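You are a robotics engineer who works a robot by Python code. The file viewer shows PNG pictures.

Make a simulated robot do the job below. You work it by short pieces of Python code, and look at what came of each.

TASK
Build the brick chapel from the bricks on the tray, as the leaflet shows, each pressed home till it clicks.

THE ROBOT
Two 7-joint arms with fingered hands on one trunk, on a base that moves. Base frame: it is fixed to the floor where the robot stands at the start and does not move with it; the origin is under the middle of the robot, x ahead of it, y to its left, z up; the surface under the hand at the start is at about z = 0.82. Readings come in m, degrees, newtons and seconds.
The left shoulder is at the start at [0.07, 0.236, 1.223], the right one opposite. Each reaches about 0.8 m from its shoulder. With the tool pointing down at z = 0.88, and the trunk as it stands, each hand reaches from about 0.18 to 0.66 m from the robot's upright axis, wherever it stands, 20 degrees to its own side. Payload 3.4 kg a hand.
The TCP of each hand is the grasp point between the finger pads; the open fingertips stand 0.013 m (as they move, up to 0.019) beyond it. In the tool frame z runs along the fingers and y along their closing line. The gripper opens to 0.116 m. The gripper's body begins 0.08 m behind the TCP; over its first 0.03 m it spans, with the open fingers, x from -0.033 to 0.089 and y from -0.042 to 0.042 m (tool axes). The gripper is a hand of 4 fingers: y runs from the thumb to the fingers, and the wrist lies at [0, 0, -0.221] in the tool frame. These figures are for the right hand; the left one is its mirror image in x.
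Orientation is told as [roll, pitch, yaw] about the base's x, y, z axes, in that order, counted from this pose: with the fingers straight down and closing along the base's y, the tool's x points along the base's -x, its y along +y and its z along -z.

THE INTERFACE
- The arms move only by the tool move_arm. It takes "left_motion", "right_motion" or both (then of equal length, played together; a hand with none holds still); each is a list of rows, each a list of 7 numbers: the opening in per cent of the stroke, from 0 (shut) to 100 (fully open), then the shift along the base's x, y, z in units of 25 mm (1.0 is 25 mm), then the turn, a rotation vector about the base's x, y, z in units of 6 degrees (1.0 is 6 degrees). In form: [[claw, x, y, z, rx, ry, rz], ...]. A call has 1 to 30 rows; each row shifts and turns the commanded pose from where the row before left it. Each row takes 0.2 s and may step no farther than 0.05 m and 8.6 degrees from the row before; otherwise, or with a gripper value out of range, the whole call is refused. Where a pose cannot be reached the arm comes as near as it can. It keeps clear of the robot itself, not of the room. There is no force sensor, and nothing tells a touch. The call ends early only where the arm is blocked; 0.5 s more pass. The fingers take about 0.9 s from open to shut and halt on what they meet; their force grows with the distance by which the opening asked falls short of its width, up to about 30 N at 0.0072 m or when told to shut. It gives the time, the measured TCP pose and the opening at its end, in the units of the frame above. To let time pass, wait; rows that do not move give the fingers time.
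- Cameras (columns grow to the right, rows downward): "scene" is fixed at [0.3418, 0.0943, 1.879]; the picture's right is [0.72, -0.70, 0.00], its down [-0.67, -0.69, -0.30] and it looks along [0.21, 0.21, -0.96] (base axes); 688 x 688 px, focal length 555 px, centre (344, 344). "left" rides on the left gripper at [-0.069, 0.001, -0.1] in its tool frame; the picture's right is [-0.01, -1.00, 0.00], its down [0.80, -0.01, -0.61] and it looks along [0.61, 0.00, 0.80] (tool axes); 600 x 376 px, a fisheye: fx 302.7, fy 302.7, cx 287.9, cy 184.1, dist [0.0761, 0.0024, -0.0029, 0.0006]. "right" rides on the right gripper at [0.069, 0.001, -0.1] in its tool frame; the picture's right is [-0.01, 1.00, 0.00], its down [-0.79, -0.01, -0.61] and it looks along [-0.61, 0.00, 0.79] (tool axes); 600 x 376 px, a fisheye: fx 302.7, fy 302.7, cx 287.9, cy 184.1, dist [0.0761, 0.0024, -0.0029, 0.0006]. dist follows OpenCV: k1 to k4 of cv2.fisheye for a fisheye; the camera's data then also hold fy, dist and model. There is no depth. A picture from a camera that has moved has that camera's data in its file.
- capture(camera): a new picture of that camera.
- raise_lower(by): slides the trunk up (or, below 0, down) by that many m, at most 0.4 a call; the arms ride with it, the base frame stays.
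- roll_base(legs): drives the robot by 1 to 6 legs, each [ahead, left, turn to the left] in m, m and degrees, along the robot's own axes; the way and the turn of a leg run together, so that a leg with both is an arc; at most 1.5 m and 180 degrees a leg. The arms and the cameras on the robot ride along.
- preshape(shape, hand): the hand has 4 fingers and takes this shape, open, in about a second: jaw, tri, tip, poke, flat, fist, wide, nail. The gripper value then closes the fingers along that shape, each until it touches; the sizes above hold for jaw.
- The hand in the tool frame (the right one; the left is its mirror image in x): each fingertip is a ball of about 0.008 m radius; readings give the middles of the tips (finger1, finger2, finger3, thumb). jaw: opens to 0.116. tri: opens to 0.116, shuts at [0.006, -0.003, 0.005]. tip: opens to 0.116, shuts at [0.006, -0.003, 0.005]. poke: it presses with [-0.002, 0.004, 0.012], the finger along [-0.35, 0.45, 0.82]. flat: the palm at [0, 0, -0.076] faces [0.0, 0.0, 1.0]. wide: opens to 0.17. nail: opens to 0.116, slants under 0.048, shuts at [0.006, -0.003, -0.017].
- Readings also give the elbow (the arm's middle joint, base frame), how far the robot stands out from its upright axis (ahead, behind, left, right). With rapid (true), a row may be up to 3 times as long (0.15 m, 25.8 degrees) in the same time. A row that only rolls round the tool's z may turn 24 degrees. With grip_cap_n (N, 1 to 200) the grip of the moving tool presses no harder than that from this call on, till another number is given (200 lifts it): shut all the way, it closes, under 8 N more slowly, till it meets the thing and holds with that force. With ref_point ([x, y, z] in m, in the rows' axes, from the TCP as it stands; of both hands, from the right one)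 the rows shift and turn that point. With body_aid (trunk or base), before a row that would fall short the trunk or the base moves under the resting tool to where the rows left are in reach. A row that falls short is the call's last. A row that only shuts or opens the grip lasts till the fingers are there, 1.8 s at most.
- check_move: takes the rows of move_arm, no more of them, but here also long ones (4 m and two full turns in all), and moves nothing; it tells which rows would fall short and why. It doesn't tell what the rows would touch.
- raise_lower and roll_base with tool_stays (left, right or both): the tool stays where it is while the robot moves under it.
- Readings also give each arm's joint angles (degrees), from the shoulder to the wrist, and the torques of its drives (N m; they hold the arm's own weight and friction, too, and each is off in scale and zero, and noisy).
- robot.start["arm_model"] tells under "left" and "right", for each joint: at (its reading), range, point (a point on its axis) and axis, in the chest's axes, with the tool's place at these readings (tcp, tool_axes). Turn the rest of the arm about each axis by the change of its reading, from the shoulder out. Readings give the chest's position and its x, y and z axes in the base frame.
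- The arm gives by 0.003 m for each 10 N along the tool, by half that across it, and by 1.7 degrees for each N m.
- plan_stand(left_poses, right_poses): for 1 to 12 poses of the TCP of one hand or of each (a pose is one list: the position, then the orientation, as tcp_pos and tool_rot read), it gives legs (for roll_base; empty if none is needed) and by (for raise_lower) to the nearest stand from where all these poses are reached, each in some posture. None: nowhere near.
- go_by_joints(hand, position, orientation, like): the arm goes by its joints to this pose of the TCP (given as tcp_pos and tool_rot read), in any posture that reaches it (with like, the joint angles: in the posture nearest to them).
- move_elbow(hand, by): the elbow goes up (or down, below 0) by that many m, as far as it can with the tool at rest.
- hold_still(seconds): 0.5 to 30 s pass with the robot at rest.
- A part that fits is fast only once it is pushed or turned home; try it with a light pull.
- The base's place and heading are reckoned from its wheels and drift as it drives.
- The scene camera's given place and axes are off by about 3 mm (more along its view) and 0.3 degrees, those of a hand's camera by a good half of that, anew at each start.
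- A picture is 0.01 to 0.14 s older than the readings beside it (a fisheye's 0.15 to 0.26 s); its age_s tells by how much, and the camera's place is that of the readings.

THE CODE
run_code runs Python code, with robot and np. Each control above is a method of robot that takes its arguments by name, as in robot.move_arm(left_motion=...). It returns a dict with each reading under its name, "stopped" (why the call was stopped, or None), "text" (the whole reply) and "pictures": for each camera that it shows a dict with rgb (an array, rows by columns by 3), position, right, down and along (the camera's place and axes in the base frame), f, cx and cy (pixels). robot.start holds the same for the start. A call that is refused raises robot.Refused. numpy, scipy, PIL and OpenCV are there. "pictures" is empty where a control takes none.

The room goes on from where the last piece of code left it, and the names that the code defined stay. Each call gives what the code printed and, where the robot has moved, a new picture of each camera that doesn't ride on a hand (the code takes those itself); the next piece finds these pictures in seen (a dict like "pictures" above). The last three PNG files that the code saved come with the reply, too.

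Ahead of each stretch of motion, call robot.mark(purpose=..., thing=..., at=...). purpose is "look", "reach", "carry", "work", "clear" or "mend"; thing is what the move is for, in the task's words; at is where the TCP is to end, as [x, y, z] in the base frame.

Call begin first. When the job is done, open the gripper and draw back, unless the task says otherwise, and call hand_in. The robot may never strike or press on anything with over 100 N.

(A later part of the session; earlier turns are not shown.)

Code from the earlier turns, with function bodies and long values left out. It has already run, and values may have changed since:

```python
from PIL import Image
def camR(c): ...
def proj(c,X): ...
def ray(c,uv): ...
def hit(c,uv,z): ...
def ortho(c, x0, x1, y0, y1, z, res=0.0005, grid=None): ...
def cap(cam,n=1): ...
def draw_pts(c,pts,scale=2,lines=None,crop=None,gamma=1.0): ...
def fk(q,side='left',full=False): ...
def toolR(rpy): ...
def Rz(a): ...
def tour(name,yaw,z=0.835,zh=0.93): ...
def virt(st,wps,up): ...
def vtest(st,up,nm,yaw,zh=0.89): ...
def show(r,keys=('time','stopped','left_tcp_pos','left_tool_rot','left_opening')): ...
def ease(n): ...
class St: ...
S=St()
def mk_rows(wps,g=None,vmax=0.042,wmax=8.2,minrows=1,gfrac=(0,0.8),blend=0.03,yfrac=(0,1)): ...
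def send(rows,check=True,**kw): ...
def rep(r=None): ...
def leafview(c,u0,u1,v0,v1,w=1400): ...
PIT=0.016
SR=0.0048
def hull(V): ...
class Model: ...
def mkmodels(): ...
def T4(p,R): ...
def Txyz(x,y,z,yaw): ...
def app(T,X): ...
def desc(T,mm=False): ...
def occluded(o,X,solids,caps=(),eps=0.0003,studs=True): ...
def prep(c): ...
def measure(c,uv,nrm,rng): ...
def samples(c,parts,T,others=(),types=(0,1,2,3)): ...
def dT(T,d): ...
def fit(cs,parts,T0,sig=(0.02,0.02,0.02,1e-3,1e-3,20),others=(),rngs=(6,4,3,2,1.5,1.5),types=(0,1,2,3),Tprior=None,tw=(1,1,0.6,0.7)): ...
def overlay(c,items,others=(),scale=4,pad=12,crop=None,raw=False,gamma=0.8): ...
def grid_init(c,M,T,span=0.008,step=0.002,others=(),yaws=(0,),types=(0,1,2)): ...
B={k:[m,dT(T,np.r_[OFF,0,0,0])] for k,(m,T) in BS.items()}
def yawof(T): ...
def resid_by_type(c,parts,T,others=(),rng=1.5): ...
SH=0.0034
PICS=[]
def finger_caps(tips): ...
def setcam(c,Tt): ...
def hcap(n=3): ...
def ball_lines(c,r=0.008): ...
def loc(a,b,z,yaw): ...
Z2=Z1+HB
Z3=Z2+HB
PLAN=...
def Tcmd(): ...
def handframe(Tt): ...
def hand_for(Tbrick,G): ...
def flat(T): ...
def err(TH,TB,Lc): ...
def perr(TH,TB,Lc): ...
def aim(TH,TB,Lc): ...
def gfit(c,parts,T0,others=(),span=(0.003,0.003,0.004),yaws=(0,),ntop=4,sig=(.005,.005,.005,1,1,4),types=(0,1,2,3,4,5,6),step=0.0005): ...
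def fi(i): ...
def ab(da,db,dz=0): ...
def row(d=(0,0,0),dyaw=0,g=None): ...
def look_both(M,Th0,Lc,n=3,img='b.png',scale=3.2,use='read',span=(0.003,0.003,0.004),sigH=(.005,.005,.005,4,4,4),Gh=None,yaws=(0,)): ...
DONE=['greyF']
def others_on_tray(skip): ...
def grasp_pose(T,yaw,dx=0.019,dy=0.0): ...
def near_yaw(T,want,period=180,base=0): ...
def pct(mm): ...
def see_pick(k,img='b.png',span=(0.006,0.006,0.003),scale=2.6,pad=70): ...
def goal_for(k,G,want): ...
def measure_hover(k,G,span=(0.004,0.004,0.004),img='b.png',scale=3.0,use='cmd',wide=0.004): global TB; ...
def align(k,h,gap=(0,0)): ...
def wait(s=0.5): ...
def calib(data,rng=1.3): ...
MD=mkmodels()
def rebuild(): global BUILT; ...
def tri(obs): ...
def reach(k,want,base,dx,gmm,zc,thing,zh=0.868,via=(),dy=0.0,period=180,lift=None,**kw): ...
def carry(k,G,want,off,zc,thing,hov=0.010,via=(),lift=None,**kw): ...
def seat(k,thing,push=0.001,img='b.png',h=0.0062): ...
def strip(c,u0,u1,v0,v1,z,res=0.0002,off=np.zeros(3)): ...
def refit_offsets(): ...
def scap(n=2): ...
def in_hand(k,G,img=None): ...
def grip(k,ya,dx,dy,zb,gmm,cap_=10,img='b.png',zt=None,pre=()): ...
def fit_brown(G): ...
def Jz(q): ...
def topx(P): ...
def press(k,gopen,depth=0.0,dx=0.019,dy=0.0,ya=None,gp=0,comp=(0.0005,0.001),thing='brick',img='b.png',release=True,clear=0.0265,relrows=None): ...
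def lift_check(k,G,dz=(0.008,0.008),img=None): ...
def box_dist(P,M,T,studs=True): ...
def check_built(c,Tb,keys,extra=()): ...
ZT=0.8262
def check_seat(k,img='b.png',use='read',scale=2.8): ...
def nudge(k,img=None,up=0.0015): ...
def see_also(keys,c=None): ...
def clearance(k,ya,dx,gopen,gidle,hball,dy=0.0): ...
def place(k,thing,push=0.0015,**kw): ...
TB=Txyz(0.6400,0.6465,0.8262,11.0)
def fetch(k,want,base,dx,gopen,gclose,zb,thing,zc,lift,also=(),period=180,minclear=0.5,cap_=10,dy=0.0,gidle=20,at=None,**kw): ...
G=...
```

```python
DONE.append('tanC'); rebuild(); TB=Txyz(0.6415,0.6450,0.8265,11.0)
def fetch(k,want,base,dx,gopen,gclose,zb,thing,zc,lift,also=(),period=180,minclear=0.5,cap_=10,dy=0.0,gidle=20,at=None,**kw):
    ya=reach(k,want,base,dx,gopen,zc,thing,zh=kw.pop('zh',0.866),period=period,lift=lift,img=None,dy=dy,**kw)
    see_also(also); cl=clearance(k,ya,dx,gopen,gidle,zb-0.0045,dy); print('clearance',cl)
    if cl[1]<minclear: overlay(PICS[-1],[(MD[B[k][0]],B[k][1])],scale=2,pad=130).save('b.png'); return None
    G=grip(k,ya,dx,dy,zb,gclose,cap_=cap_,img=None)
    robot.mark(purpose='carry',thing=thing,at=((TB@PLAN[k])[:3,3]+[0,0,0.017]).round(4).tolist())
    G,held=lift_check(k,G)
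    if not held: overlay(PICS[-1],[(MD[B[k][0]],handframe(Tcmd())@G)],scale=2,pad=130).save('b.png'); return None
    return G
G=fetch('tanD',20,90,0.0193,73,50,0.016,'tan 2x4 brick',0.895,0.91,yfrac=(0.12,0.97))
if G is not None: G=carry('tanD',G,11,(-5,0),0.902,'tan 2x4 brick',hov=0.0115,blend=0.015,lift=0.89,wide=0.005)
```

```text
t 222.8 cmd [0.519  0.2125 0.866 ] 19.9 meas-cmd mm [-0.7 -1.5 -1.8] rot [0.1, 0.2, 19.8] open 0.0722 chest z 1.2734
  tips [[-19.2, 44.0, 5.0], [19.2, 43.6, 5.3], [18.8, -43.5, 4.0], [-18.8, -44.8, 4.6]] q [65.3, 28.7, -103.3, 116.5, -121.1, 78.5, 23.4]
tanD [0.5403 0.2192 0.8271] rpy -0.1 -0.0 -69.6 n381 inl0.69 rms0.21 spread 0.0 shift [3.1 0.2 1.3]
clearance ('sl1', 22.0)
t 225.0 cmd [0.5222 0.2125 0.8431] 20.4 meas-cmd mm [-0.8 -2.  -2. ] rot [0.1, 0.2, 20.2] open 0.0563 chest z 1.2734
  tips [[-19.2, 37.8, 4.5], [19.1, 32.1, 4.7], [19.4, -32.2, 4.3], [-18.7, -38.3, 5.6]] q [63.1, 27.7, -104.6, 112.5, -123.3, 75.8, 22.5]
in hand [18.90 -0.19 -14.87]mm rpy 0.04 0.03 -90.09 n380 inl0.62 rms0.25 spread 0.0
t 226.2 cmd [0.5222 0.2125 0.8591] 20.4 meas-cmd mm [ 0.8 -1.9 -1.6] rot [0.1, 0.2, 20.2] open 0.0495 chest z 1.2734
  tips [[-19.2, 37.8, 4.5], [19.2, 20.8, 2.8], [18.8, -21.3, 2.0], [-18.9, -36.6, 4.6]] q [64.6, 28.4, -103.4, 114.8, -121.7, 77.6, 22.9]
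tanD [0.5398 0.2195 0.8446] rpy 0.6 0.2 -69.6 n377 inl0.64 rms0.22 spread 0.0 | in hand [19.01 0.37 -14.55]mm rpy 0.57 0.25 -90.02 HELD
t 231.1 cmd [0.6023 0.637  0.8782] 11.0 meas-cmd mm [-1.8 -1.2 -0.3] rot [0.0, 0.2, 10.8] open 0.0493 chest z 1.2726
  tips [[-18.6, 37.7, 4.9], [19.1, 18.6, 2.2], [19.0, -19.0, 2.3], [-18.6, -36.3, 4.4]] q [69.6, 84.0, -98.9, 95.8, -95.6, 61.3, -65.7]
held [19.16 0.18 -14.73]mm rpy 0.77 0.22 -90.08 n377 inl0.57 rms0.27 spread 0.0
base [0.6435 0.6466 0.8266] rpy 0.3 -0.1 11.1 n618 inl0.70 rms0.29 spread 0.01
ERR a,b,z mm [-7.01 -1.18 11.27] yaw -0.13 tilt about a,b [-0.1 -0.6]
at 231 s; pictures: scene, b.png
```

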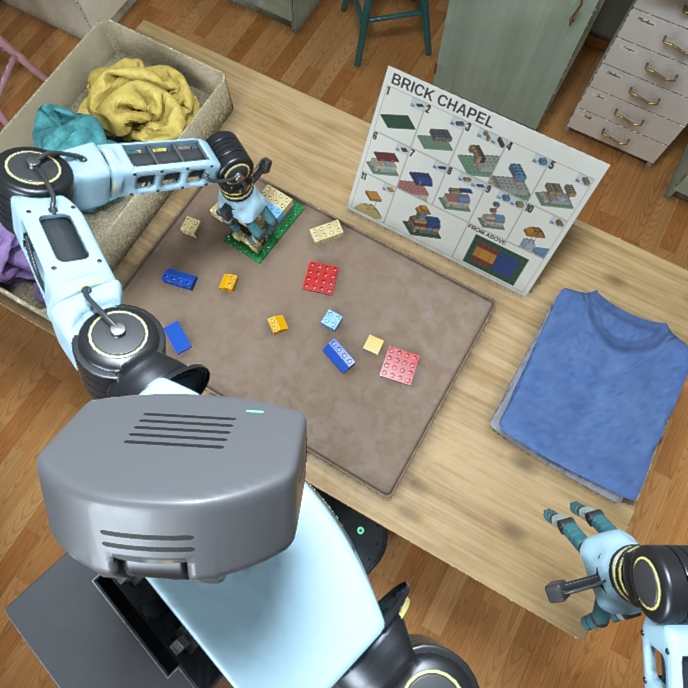

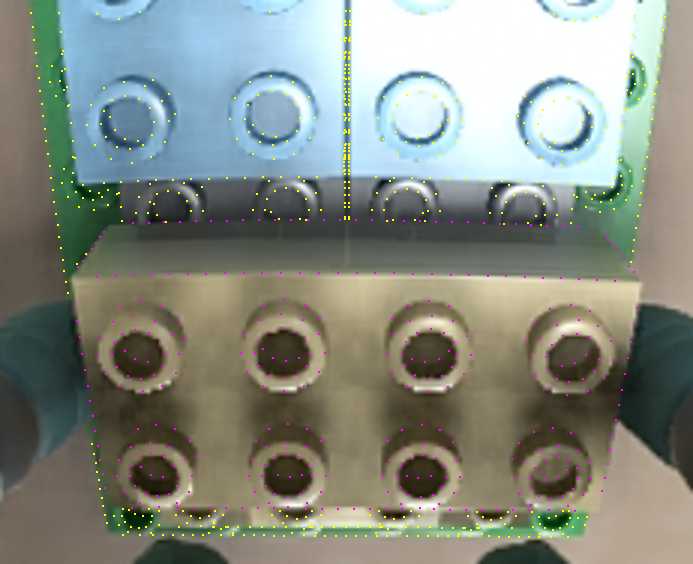

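```python
Tb=place('tanD','tan 2x4 brick',gopen=72,depth=0.001,dx=0.019)
```

```text
t 232.9 cmd [0.609  0.6395 0.8684] 11.1 meas-cmd mm [-1.6 -1.1  0.2] rot [0.1, 0.0, 10.9] open 0.0514 chest z 1.2763
  tips [[-18.9, 38.4, 3.8], [19.8, 25.3, 3.0], [19.3, -24.8, 2.6], [-18.4, -37.5, 4.0]] q [70.1, 81.3, -101.2, 92.2, -94.9, 59.3, -66.5]
held [18.71 0.79 -13.61]mm rpy -0.79 0.26 -89.92 n381 inl0.55 rms0.25 spread 0.0
base [0.6428 0.6470 0.8257] rpy 0.2 -0.1 11.2 n682 inl0.66 rms0.29 spread 0.03
ERR a,b,z mm [0.12 0.06 3.7 ] yaw 0.07 tilt about a,b [0.1 0.9]
aligned
t 239.4 cmd [0.609  0.6413 0.8735] 11.1 meas-cmd mm [-1.9  0.  11.8] rot [0.5, -1.2, 11.2] open 0.0001 chest z 1.2768
  tips [[-18.8, 6.5, 3.4], [20.0, 6.4, 3.8], [19.9, -4.7, 3.5], [-18.0, -4.0, 4.3]] q [70.4, 82.9, -99.3, 93.5, -95.4, 60.5, -66.3]
base [0.6404 0.6459 0.8249] rpy 0.0 -0.1 10.7 n710 inl0.44 rms0.35 spread 0.21 | height scan best (np.float64(0.0), 0.51) [0.37, 0.46, 0.51, 0.49, 0.43, 0.28, 0.13, 0.23, 0.24, 0.24, 0.18, 0.17, 0.14]
at 239 s; pictures: scene, b.png
```

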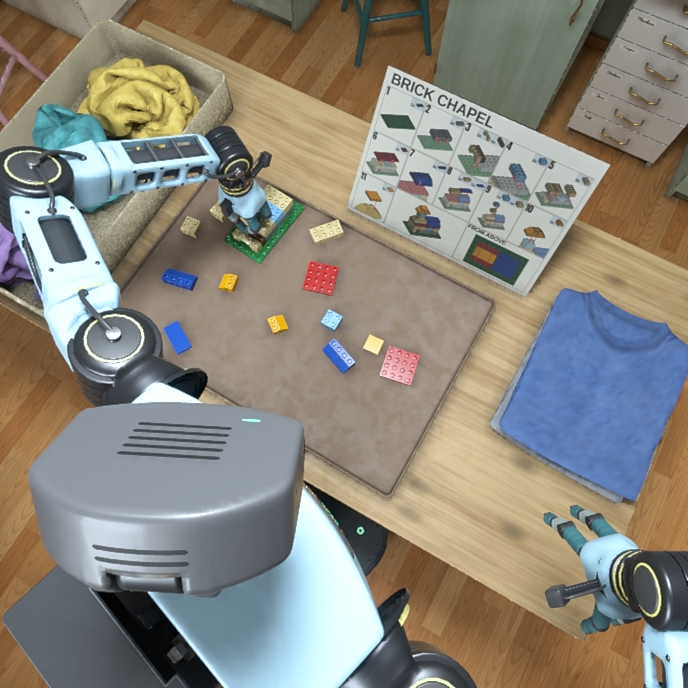

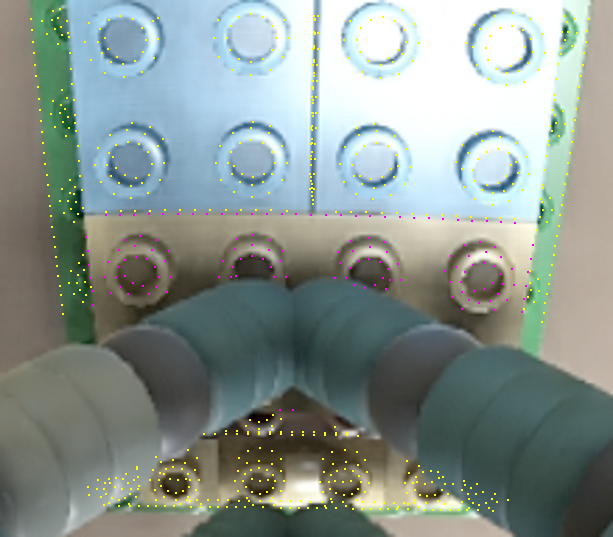

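```python
DONE.append('tanD'); rebuild(); TB=Txyz(0.6425,0.6468,0.8262,11.1)
G=fetch('tanB',-81,90,0.0193,73,50,0.016,'tan 2x4 brick',0.897,0.905,yfrac=(0.15,0.85),gfrac=(0.2,0.8),blend=0.015)
if G is not None: G=carry('tanB',G,11,(-5,0),0.905,'tan 2x4 brick',hov=0.0115,blend=0.012,lift=0.905,wide=0.005,yfrac=(0.15,0.9))
```

```text
CHECK: left hand would fall short: row 15, 16 (row 15: joint 7 at its end (1 is at the shoulder); short by 0.009 m and 7.0 degrees; another posture of the arm reaches the last pose; with body_aid the robot looks for a place from which the rows are in reach)
left fingertips at the last pose, as now bent (base frame): [[0.617, 0.734, 0.862], [0.611, 0.771, 0.861], [0.6, 0.77, 0.861], [0.607, 0.733, 0.861]]
Traceback (most recent call last):
  File "code79", line 3, in <module>
    G=fetch('tanB',-81,90,0.0193,73,50,0.016,'tan 2x4 brick',0.897,0.905,yfrac=(0.15,0.85),gfrac=(0.2,0.8),blend=0.015)
  File "code77", line 4, in fetch
    ya=reach(k,want,base,dx,gopen,zc,thing,zh=kw.pop('zh',0.866),period=period,lift=lift,img=None,dy=dy,**kw)
  File "code37", line 7, in reach
    send(rows+[row(g=pct(gmm))]); rep()
    ~~~~^^^^^^^^^^^^^^^^^^^^^^^^
  File "code10", line 31, in send
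    if not t.startswith('every'): print('CHECK:',t[:400]); raise RuntimeError('unreachable')
                                                           ^^^^^^^^^^^^^^^^^^^^^^^^^^^^^^^^^
RuntimeError: unreachable
at 239 s; pictures: scene
```

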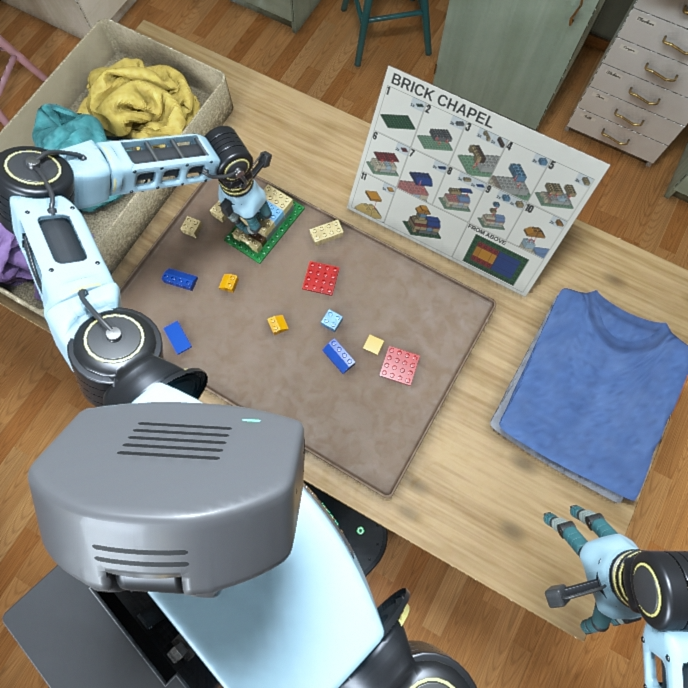

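```python
def box_dist(P,M,T,studs=True):
    q=app(np.linalg.inv(T),P); h=M.h
    d=np.linalg.norm(np.maximum(np.abs(q-[0,0,h/2])-[M.nx*PIT/2,M.ny*PIT/2,h/2],0),axis=1)
    if M.studs:
        r=np.sqrt(((q[:,None,:2]-np.array(M.studs)[None])**2).sum(2)).min(1)
        d=np.minimum(d,np.hypot(np.maximum(r-SR,0),np.maximum(np.abs(q[:,2]-h-SH/2)-SH/2,0)))
    return d
print([(dx,clearance('tanB',99.4,dx,73,20,0.013)) for dx in (0.0193,0.018,0.017)])
G=fetch('tanB',99,90,0.0178,73,50,0.0178,'tan 2x4 brick',0.897,0.905,yfrac=(0.15,0.85),gfrac=(0.2,0.8),blend=0.015)
if G is not None: G=carry('tanB',G,11,(-5,0),0.905,'tan 2x4 brick',hov=0.0115,blend=0.012,lift=0.905,wide=0.005,yfrac=(0.15,0.9))
```

```text
[(0.0193, ('build', -0.5)), (0.018, ('build', 0.3)), (0.017, ('build', 0.9))]
t 243.5 cmd [0.6139 0.7161 0.866 ] 99.4 meas-cmd mm [-0.5  0.1 -0.8] rot [0.1, 0.4, 99.4] open 0.0729 chest z 1.2705
  tips [[-19.4, 43.7, 5.3], [18.8, 43.0, 5.0], [18.7, -44.6, 5.2], [-18.1, -43.7, 5.1]] q [74.6, 79.7, -106.6, 75.6, -84.0, 58.6, 4.0]
tanB [0.6084 0.7343 0.8267] rpy 0.0 0.0 9.2 n381 inl0.60 rms0.26 spread 0.0 shift [-2.6  0.7  0.9]
clearance ('build', 1.3)
t 245.5 cmd [0.6113 0.7167 0.8445] 99.2 meas-cmd mm [-0.3 -1.3 -0.2] rot [0.1, 0.4, 99.4] open 0.0567 chest z 1.2705
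  tips [[-18.4, 39.6, 4.8], [18.9, 32.9, 4.8], [18.8, -33.5, 5.1], [-18.1, -37.3, 4.5]] q [71.7, 77.7, -107.3, 73.3, -82.6, 55.3, 3.3]
in hand [19.25 0.56 -17.71]mm rpy 0.48 -0.10 -89.93 n380 inl0.60 rms0.25 spread 0.0
t 246.7 cmd [0.6113 0.7167 0.8605] 99.2 meas-cmd mm [-0.3 -0.7 -1.1] rot [0.0, 0.3, 98.9] open 0.0508 chest z 1.2705
  tips [[-18.4, 39.6, 4.8], [19.2, 24.8, 4.1], [19.2, -25.1, 4.8], [-18.3, -36.1, 3.9]] q [73.4, 79.9, -106.2, 75.9, -84.1, 57.7, 3.6]
tanB [0.6068 0.7356 0.8430] rpy 1.2 -0.2 9.2 n379 inl0.51 rms0.28 spread 0.01 | in hand [19.38 1.43 -17.50]mm rpy 1.19 -0.21 -90.04 HELD
t 250.7 cmd [0.5718 0.6315 0.8808] 11.1 meas-cmd mm [-0.2 -0.6 -1.6] rot [0.0, 0.3, 11.3] open 0.0503 chest z 1.2705
  tips [[-18.4, 39.6, 4.8], [19.0, 21.8, 3.1], [18.6, -21.9, 3.8], [-18.5, -35.6, 5.0]] q [70.8, 89.4, -101.4, 103.0, -97.7, 60.5, -63.0]
held [19.45 1.59 -17.43]mm rpy 1.19 0.23 -90.15 n379 inl0.59 rms0.26 spread 0.0
base [0.6429 0.6474 0.8275] rpy 0.4 -0.1 10.8 n325 inl0.57 rms0.32 spread 0.03
ERR a,b,z mm [-5.34 -0.41 10.38] yaw 0.20 tilt about a,b [-0.1 -1.1]
at 251 s; pictures: scene, b.png
```

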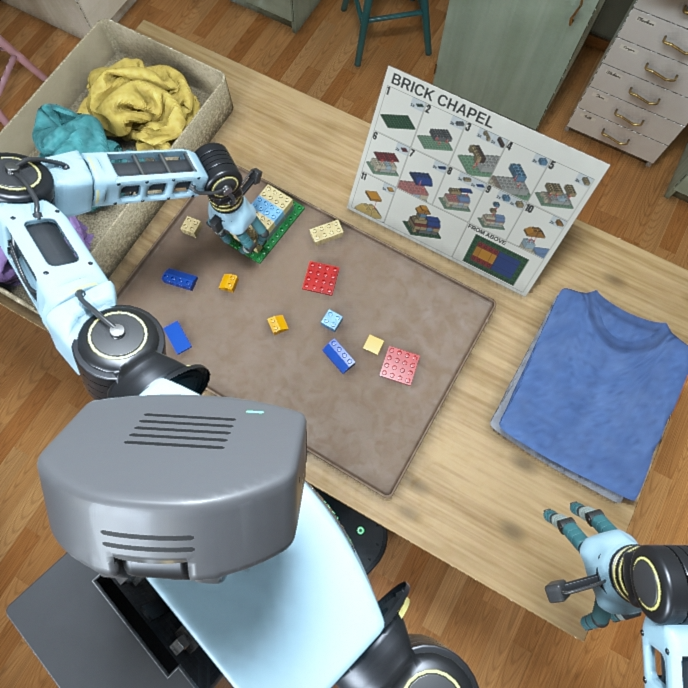

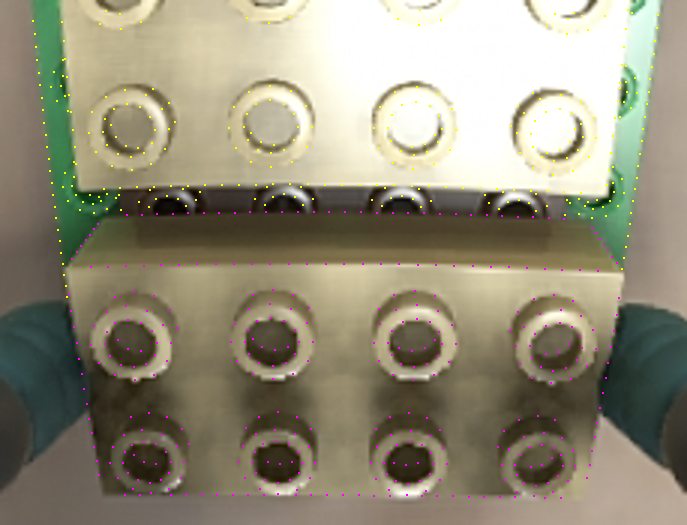

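```python
Tb=place('tanB','tan 2x4 brick',gopen=73,depth=0.001,dx=0.019)
```

```text
t 252.5 cmd [0.5769 0.633  0.8719] 10.9 meas-cmd mm [-0.  -1.7  0.3] rot [0.0, 0.2, 10.8] open 0.0491 chest z 1.2705
  tips [[-18.4, 39.6, 4.8], [18.6, 20.7, 2.7], [19.6, -20.1, 3.2], [-18.5, -35.6, 5.0]] q [70.2, 87.7, -101.7, 100.8, -97.2, 59.5, -64.0]
held [19.34 1.74 -16.86]mm rpy 0.72 0.11 -90.05 n380 inl0.55 rms0.27 spread 0.0
base [0.6427 0.6477 0.8262] rpy 0.3 0.0 11.0 n356 inl0.64 rms0.29 spread 0.0
ERR a,b,z mm [-0.09  0.05  3.48] yaw -0.10 tilt about a,b [-0.2 -0.8]
aligned
t 259.1 cmd [0.5775 0.6359 0.874 ] 10.9 meas-cmd mm [-0.7  0.2 11.6] rot [0.6, -1.0, 11.2] open 0.0001 chest z 1.2717
  tips [[-19.0, 6.4, 2.4], [19.3, 6.5, 4.3], [18.6, -3.2, 5.6], [-18.4, -3.9, 4.2]] q [70.1, 89.0, -100.0, 101.8, -97.9, 60.3, -63.8]
base [0.6421 0.6460 0.8255] rpy -0.0 0.5 10.8 n405 inl0.55 rms0.29 spread 0.16 | height scan best (np.float64(0.0), 0.39) [0.33, 0.35, 0.39, 0.35, 0.27, 0.2, 0.16, 0.2, 0.27, 0.24, 0.21, 0.19, 0.14]
at 259 s; pictures: scene, b.png
```

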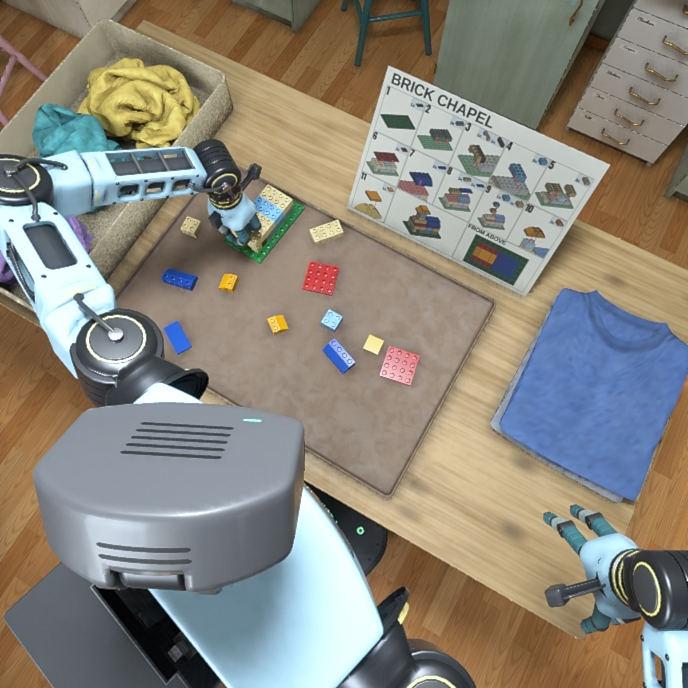

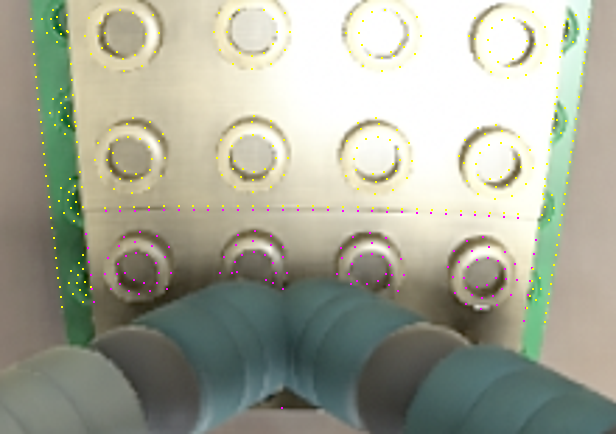

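```python
DONE.append('tanB'); rebuild(); TB=Txyz(0.6427,0.6472,0.8263,10.9)
PLAN.update({'red1':loc(7,3,Z3,0),'red2':loc(3,3,Z3,0)})
for k in ('red1','red2'): print(k,desc(B[k][1]),clearance(k,yawof(B[k][1]),0,74,74,0.008))
ya=reach('red1',32,0,0.0,74,0.895,'red 4x4 plate',zh=0.858,period=90,lift=0.907,img=None,blend=0.02)
G=grip('red1',ya,0.0,0,0.0122,50,cap_=10,img=None)
cg=PICS[-1]
robot.mark(purpose='carry',thing='red 4x4 plate',at=[0.674,0.653,0.884])
G,held=lift_check('red1',G)
ims=[draw_pts(x,None,2.2,crop=(130,0,450,260),gamma=0.65) for x in (cg,PICS[-1])]
I=Image.new('RGB',(ims[0].width*2,ims[0].height)); [I.paste(a,(a.width*i,0)) for i,a in enumerate(ims)]; I.save('a.png')
```

```text
red1 [0.6399 0.4707 0.8258] rpy 0.0 0.0 32.3 ('lb2', 43.8)
red2 [0.6189 0.2269 0.8263] rpy -0.0 -0.0 27.2 ('otile', -5.2)
t 261.2 cmd [0.6399 0.4707 0.858 ] 32.3 meas-cmd mm [-0.5 -1.6 -1.4] rot [0.0, 0.3, 32.2] open 0.076 chest z 1.2733
  tips [[-19.2, 45.4, 4.5], [19.0, 44.9, 5.9], [19.0, -45.1, 5.2], [-17.5, -44.5, 4.6]] q [72.5, 63.2, -103.6, 101.6, -104.8, 63.3, -14.7]
red1 [0.6406 0.4727 0.8259] rpy 0.0 -0.1 32.5 n645 inl0.56 rms0.26 spread 0.0 shift [0.7 2.  0.1]
t 263.0 cmd [0.6406 0.4727 0.8381] 32.5 meas-cmd mm [-1.1 -1.3 -0.3] rot [-0.1, 0.2, 32.2] open 0.0586 chest z 1.2733
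  tips [[-19.2, 36.8, 4.6], [18.9, 37.1, 4.3], [19.2, -37.5, 4.5], [-18.4, -37.7, 3.6]] q [70.4, 61.8, -104.1, 99.0, -105.7, 60.8, -15.2]
in hand [0.84 0.06 -12.57]mm rpy 0.37 -0.10 -0.04 n619 inl0.49 rms0.26 spread 0.0
t 264.0 cmd [0.6406 0.4727 0.8541] 32.5 meas-cmd mm [-0.5 -1.6 -0.1] rot [-0.1, 0.2, 32.2] open 0.0497 chest z 1.2733
  tips [[-18.9, 32.1, 5.0], [19.0, 32.4, 5.0], [18.9, -31.7, 4.1], [-17.8, -33.4, 5.1]] q [71.8, 63.2, -103.2, 101.1, -105.0, 63.0, -15.2]
red1 [0.6412 0.4726 0.8261] rpy 0.3 -0.2 32.2 n600 inl0.50 rms0.26 spread 0.0 | in hand [0.38 -0.42 -28.06]mm rpy 0.27 -0.17 -0.26 LOST
at 264 s; pictures: scene, a.png
```

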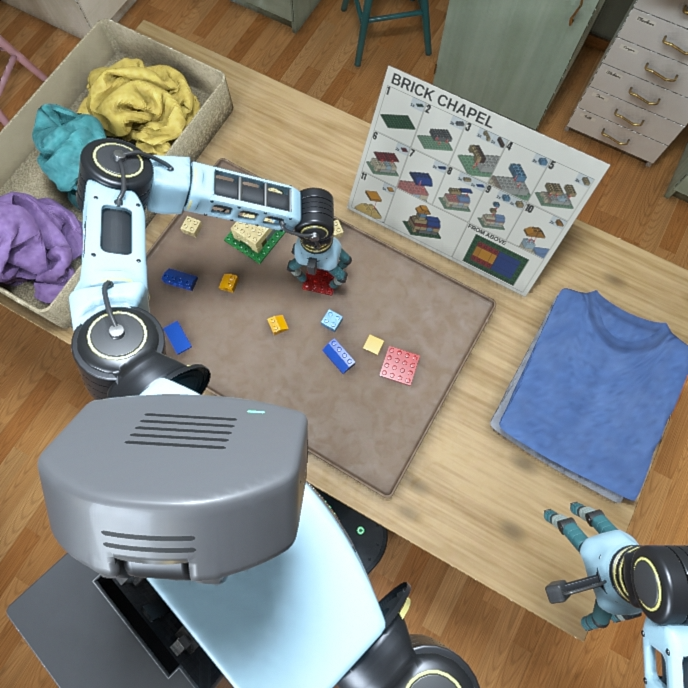

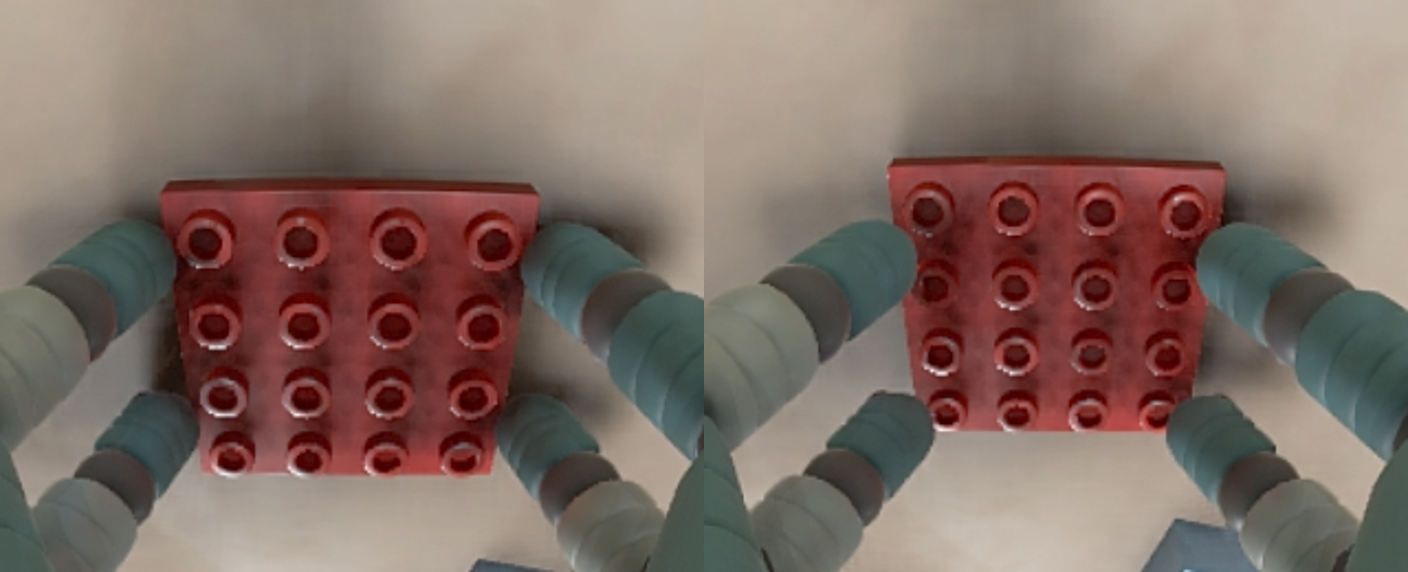

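```python
robot.mark(purpose='mend',thing='red 4x4 plate, grip anew with the nails',at=[0.641,0.473,0.825])
S.r=robot.preshape(shape='nail',hand='left'); S.g=100.0; rep()
send([row(g=pct(72))]); rep()
c=hcap()
draw_pts(c,None,2.2,lines=ball_lines(c),gamma=0.65).save('a.png')
```

```text
t 264.9 cmd [0.6406 0.4727 0.8541] 32.5 meas-cmd mm [-0.5 -1.6 -0.2] rot [-0.1, 0.2, 32.2] open 0.1127 chest z 1.2733
  tips [[-18.5, 65.9, 4.8], [18.9, 65.0, 4.9], [18.7, -62.9, 5.1], [-18.0, -63.0, 4.6]] q [71.8, 63.2, -103.2, 101.1, -105.0, 63.0, -15.3]
t 266.4 cmd [0.6406 0.4727 0.8541] 32.5 meas-cmd mm [-0.5 -1.6 -0.2] rot [-0.1, 0.2, 32.2] open 0.0725 chest z 1.2733
  tips [[-19.3, 42.8, 4.6], [19.3, 42.9, 5.5], [19.0, -43.3, 5.0], [-17.9, -43.5, 5.0]] q [71.8, 63.2, -103.2, 101.0, -105.0, 63.0, -15.3]
at 266 s; pictures: scene, a.png
```

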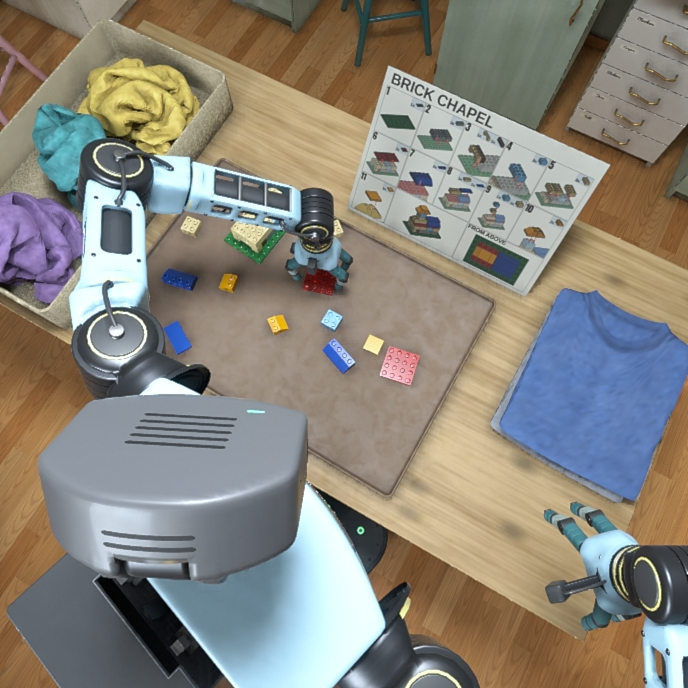

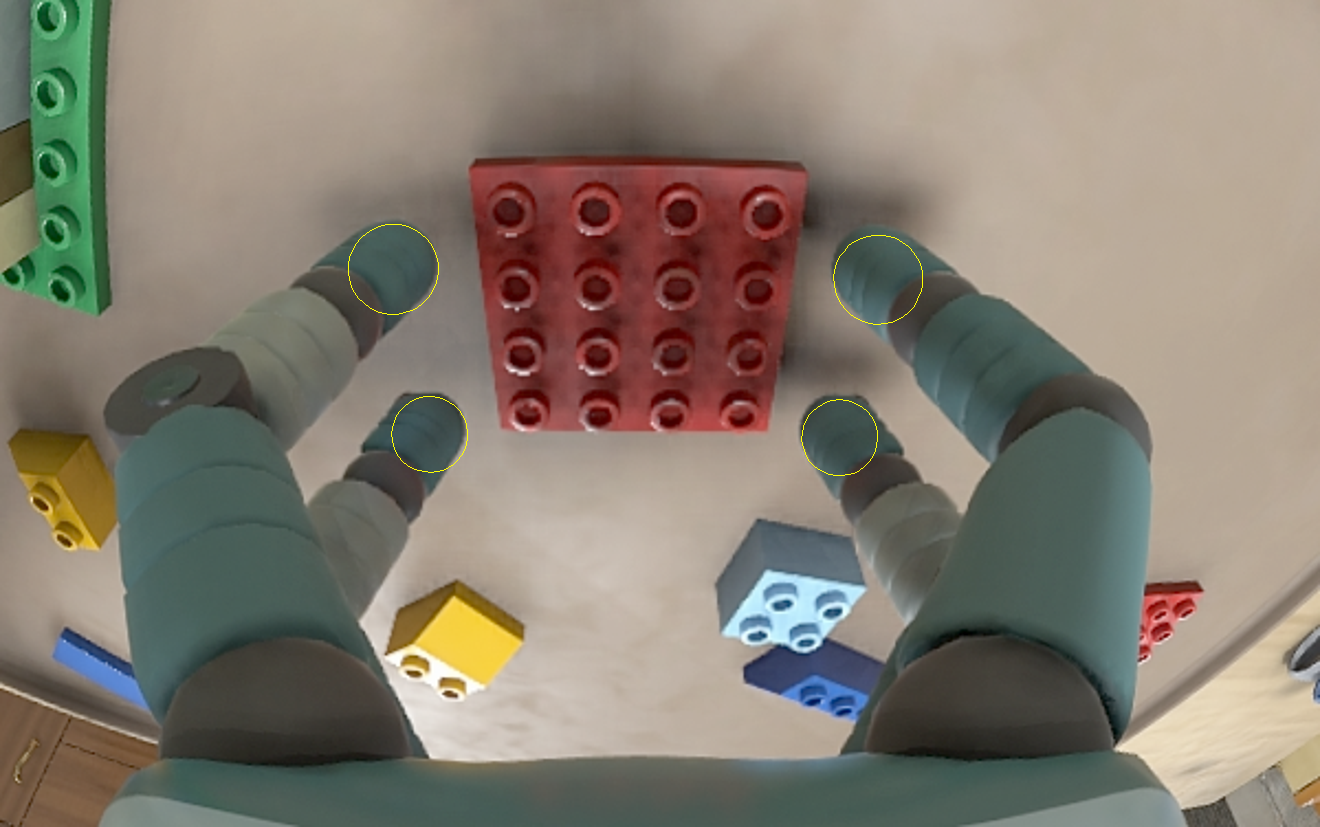

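```python
send([row(g=pct(60))]); rep(); c1=hcap()
send([row(g=pct(46))]); rep(); c2=hcap()
ims=[draw_pts(x,None,4,lines=ball_lines(x),crop=(130,70,450,260),gamma=0.55) for x in (c1,c2)]
I=Image.new('RGB',(ims[0].width,ims[0].height*2)); [I.paste(a,(0,a.height*i)) for i,a in enumerate(ims)]; I.save('a.png')
```

```text
t 267.8 cmd [0.6406 0.4727 0.8541] 32.5 meas-cmd mm [-0.5 -1.6 -0.2] rot [-0.1, 0.2, 32.2] open 0.06 chest z 1.2733
  tips [[-19.1, 37.1, -7.0], [19.5, 36.9, -5.9], [19.2, -37.2, -6.4], [-18.2, -37.8, -5.8]] q [71.8, 63.2, -103.2, 101.1, -105.0, 63.0, -15.3]
t 269.0 cmd [0.6406 0.4727 0.8541] 32.5 meas-cmd mm [-0.5 -1.6 -0.2] rot [-0.1, 0.2, 32.2] open 0.0471 chest z 1.2733
  tips [[-18.5, 26.6, -14.0], [20.2, 27.6, -14.1], [19.2, -27.4, -15.0], [-19.2, -26.9, -14.8]] q [71.8, 63.2, -103.2, 101.0, -105.0, 63.0, -15.3]
at 269 s; pictures: scene, a.png
```

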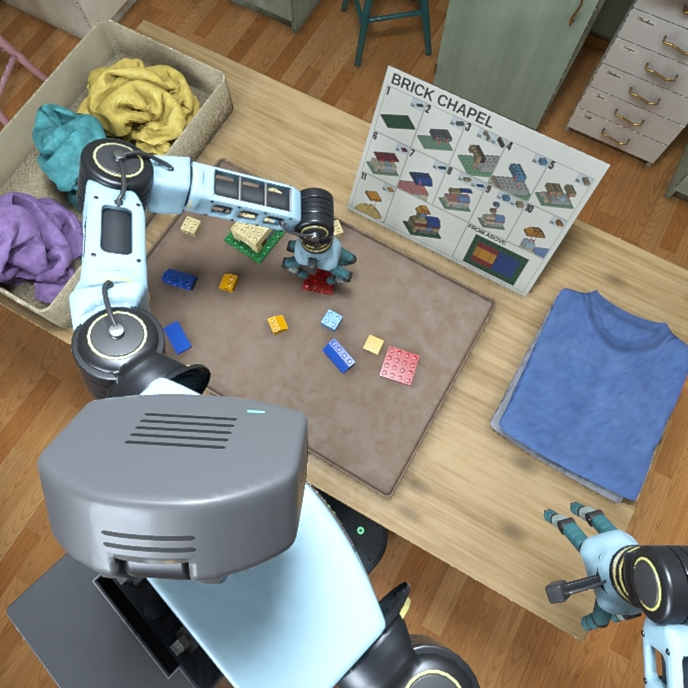

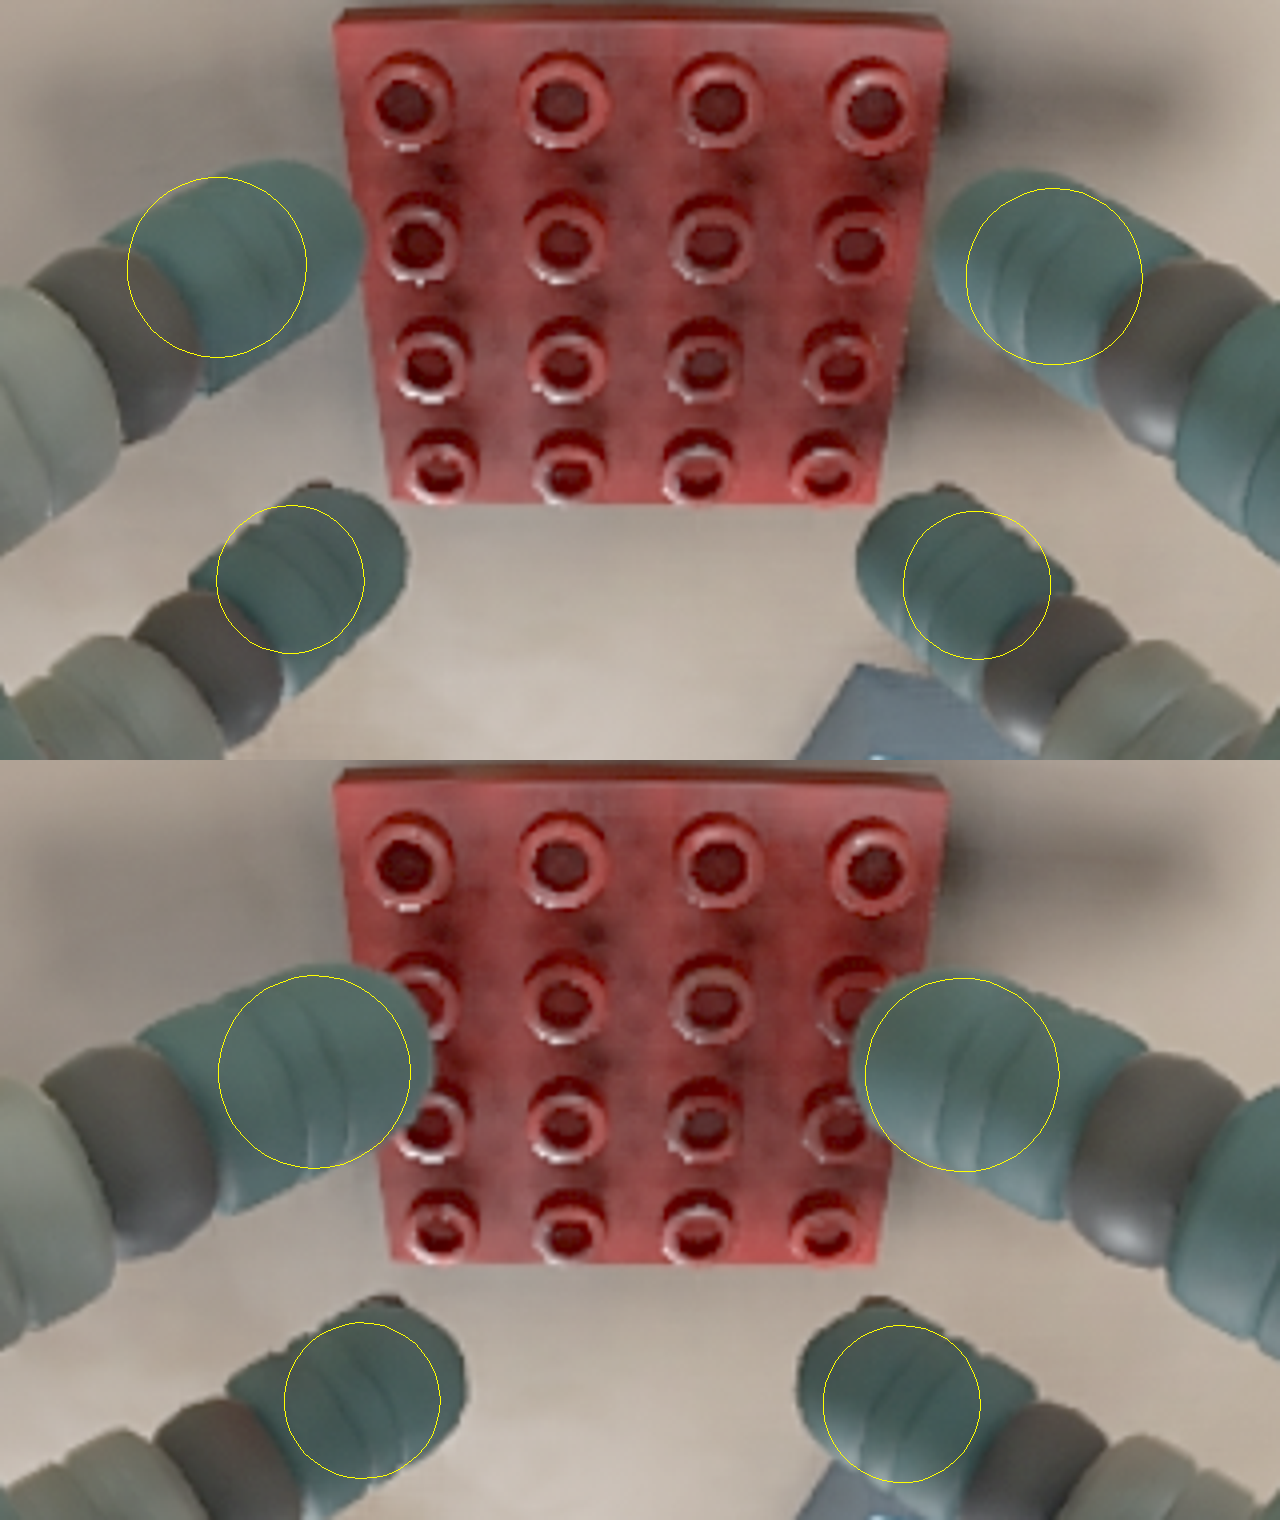

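```python
import inspect
from PIL import Image
c=hcap(); Image.fromarray(c['rgb'].astype(np.uint8)).resize((1500,940),Image.LANCZOS).save('a.png')
s=scap(); Image.fromarray(s['rgb'].astype(np.uint8)).resize((1376,1376),Image.LANCZOS).save('b.png')
rep()
print({k:(v[0],desc(v[1])) for k,v in B.items()})
print(S.r['text'])
```

```text
t 269.0 cmd [0.6406 0.4727 0.8541] 32.5 meas-cmd mm [-0.5 -1.6 -0.2] rot [-0.1, 0.2, 32.2] open 0.0471 chest z 1.2733
  tips [[-18.5, 26.6, -14.0], [20.2, 27.6, -14.1], [19.2, -27.4, -15.0], [-19.2, -26.9, -14.8]] q [71.8, 63.2, -103.2, 101.0, -105.0, 63.0, -15.3]
{'greyF': ('b24', '[0.7858 0.2378 0.8250] rpy -0.0 -0.0 -40.9'), 'greyN': ('b24', '[0.4151 0.2640 0.8256] rpy 0.0 0.1 -53.1'), 'brown': ('b14', '[0.4788 0.1036 0.8278] rpy -0.1 -0.1 6.0'), 'arch': ('arch', '[0.4537 0.1695 0.8274] rpy 0.0 -0.1 -68.3'), 'lb1': ('b22', '[0.6237 0.5452 0.8275] rpy 0.0 -0.1 -8.3'), 'lb2': ('b22', '[0.5875 0.3874 0.8254] rpy -0.1 0.0 16.0'), 'lb3': ('b22', '[0.6901 0.2687 0.8277] rpy -0.0 0.0 -5.2'), 'tanA': ('b24', '[0.7192 0.5356 0.8258] rpy 0.0 0.0 -23.2'), 'tanB': ('b24', '[0.6084 0.7343 0.8267] rpy 0.0 0.0 9.2'), 'tanC': ('b24', '[0.6778 0.3268 0.8284] rpy -0.0 0.1 18.5'), 'tanD': ('b24', '[0.5403 0.2192 0.8271] rpy -0.1 -0.0 -69.6'), 'red1': ('p44', '[0.6406 0.4727 0.8259] rpy 0.0 -0.1 32.5'), 'red2': ('p44', '[0.6189 0.2269 0.8263] rpy -0.0 -0.0 27.2'), 'sl1': ('s24', '[0.5466 0.3253 0.8260] rpy 0.0 -0.0 -93.6'), 'tan22': ('b22', '[0.5261 0.7467 0.8258] rpy 0.0 0.0 23.5'), 'os1': ('s22', '[0.4968 0.5968 0.8258] rpy 0.0 0.0 -151.1'), 'os2': ('s22', '[0.5082 0.4578 0.8258] rpy 0.0 0.0 70.5'), 'otile': ('t22', '[0.6144 0.2944 0.8258] rpy 0.0 0.0 20.0'), 'base': ('base', '[0.6398 0.6416 0.8250] rpy 0.0 -0.0 14.2'), 'sl2': ('s24', '[0.4324 0.6728 0.8258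] rpy 0.0 0.0 117.3'), 'btile': ('t24', '[0.3469 0.5804 0.8258] rpy 0.0 0.0 77.0'), 'greyL': ('b24', '[0.3270 0.6839 0.8262] rpy 0.1 0.0 80.7')}
time: 269.0
left_tcp_pos: [0.6401, 0.4711, 0.8539]
left_tool_rot: [-0.1, 0.2, 32.2]
left_opening: 0.0471
left_shape: nail
left_fingertips: [[-0.0185, 0.0266, -0.014], [0.0202, 0.0276, -0.0141], [0.0192, -0.0274, -0.015], [-0.0192, -0.0269, -0.0148]]
left_joint angles: [71.8, 63.2, -103.2, 101.0, -105.0, 63.0, -15.3]
left_joint torques: [9.47, 2.07, 5.47, 1.37, -0.12, -0.04, 0.04]
left_elbow: [0.4261, 0.6324, 1.22]
right_tcp_pos: [0.5232, -0.1567, 1.1207]
right_tool_rot: [-0.1, 0.2, -30.0]
right_opening: 0.1158
right_shape: jaw
right_fingertips: [[0.0181, 0.0668, 0.0051], [-0.0192, 0.0662, 0.0048], [-0.0197, -0.0661, 0.0047], [0.0191, -0.0658, 0.0052]]
right_joint angles: [85.5, 94.2, -69.4, 138.1, 102.3, -100.4, -15.1]
right_joint torques: [3.88, 0.83, 7.54, -1.9, 0.04, 0.05, 0.03]
right_elbow: [0.2881, -0.3456, 1.2808]
left joints allow a turn about the tool's z of: [150.0, -190.0]
trunk travel left (down, up): [-0.78, 0.16]
robot x, y, heading: [0.211, 0.1687, -0.0]
stands out: [0.512, 0.263, 0.536, 0.577]
chest position: [0.2152, 0.1652, 1.2733]
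chest axes: [[1.0, -0.0014, -0.0018], [0.0014, 1.0, 0.0001], [0.0018, -0.0001, 1.0]]
at 269 s; pictures: a.png, b.png
```

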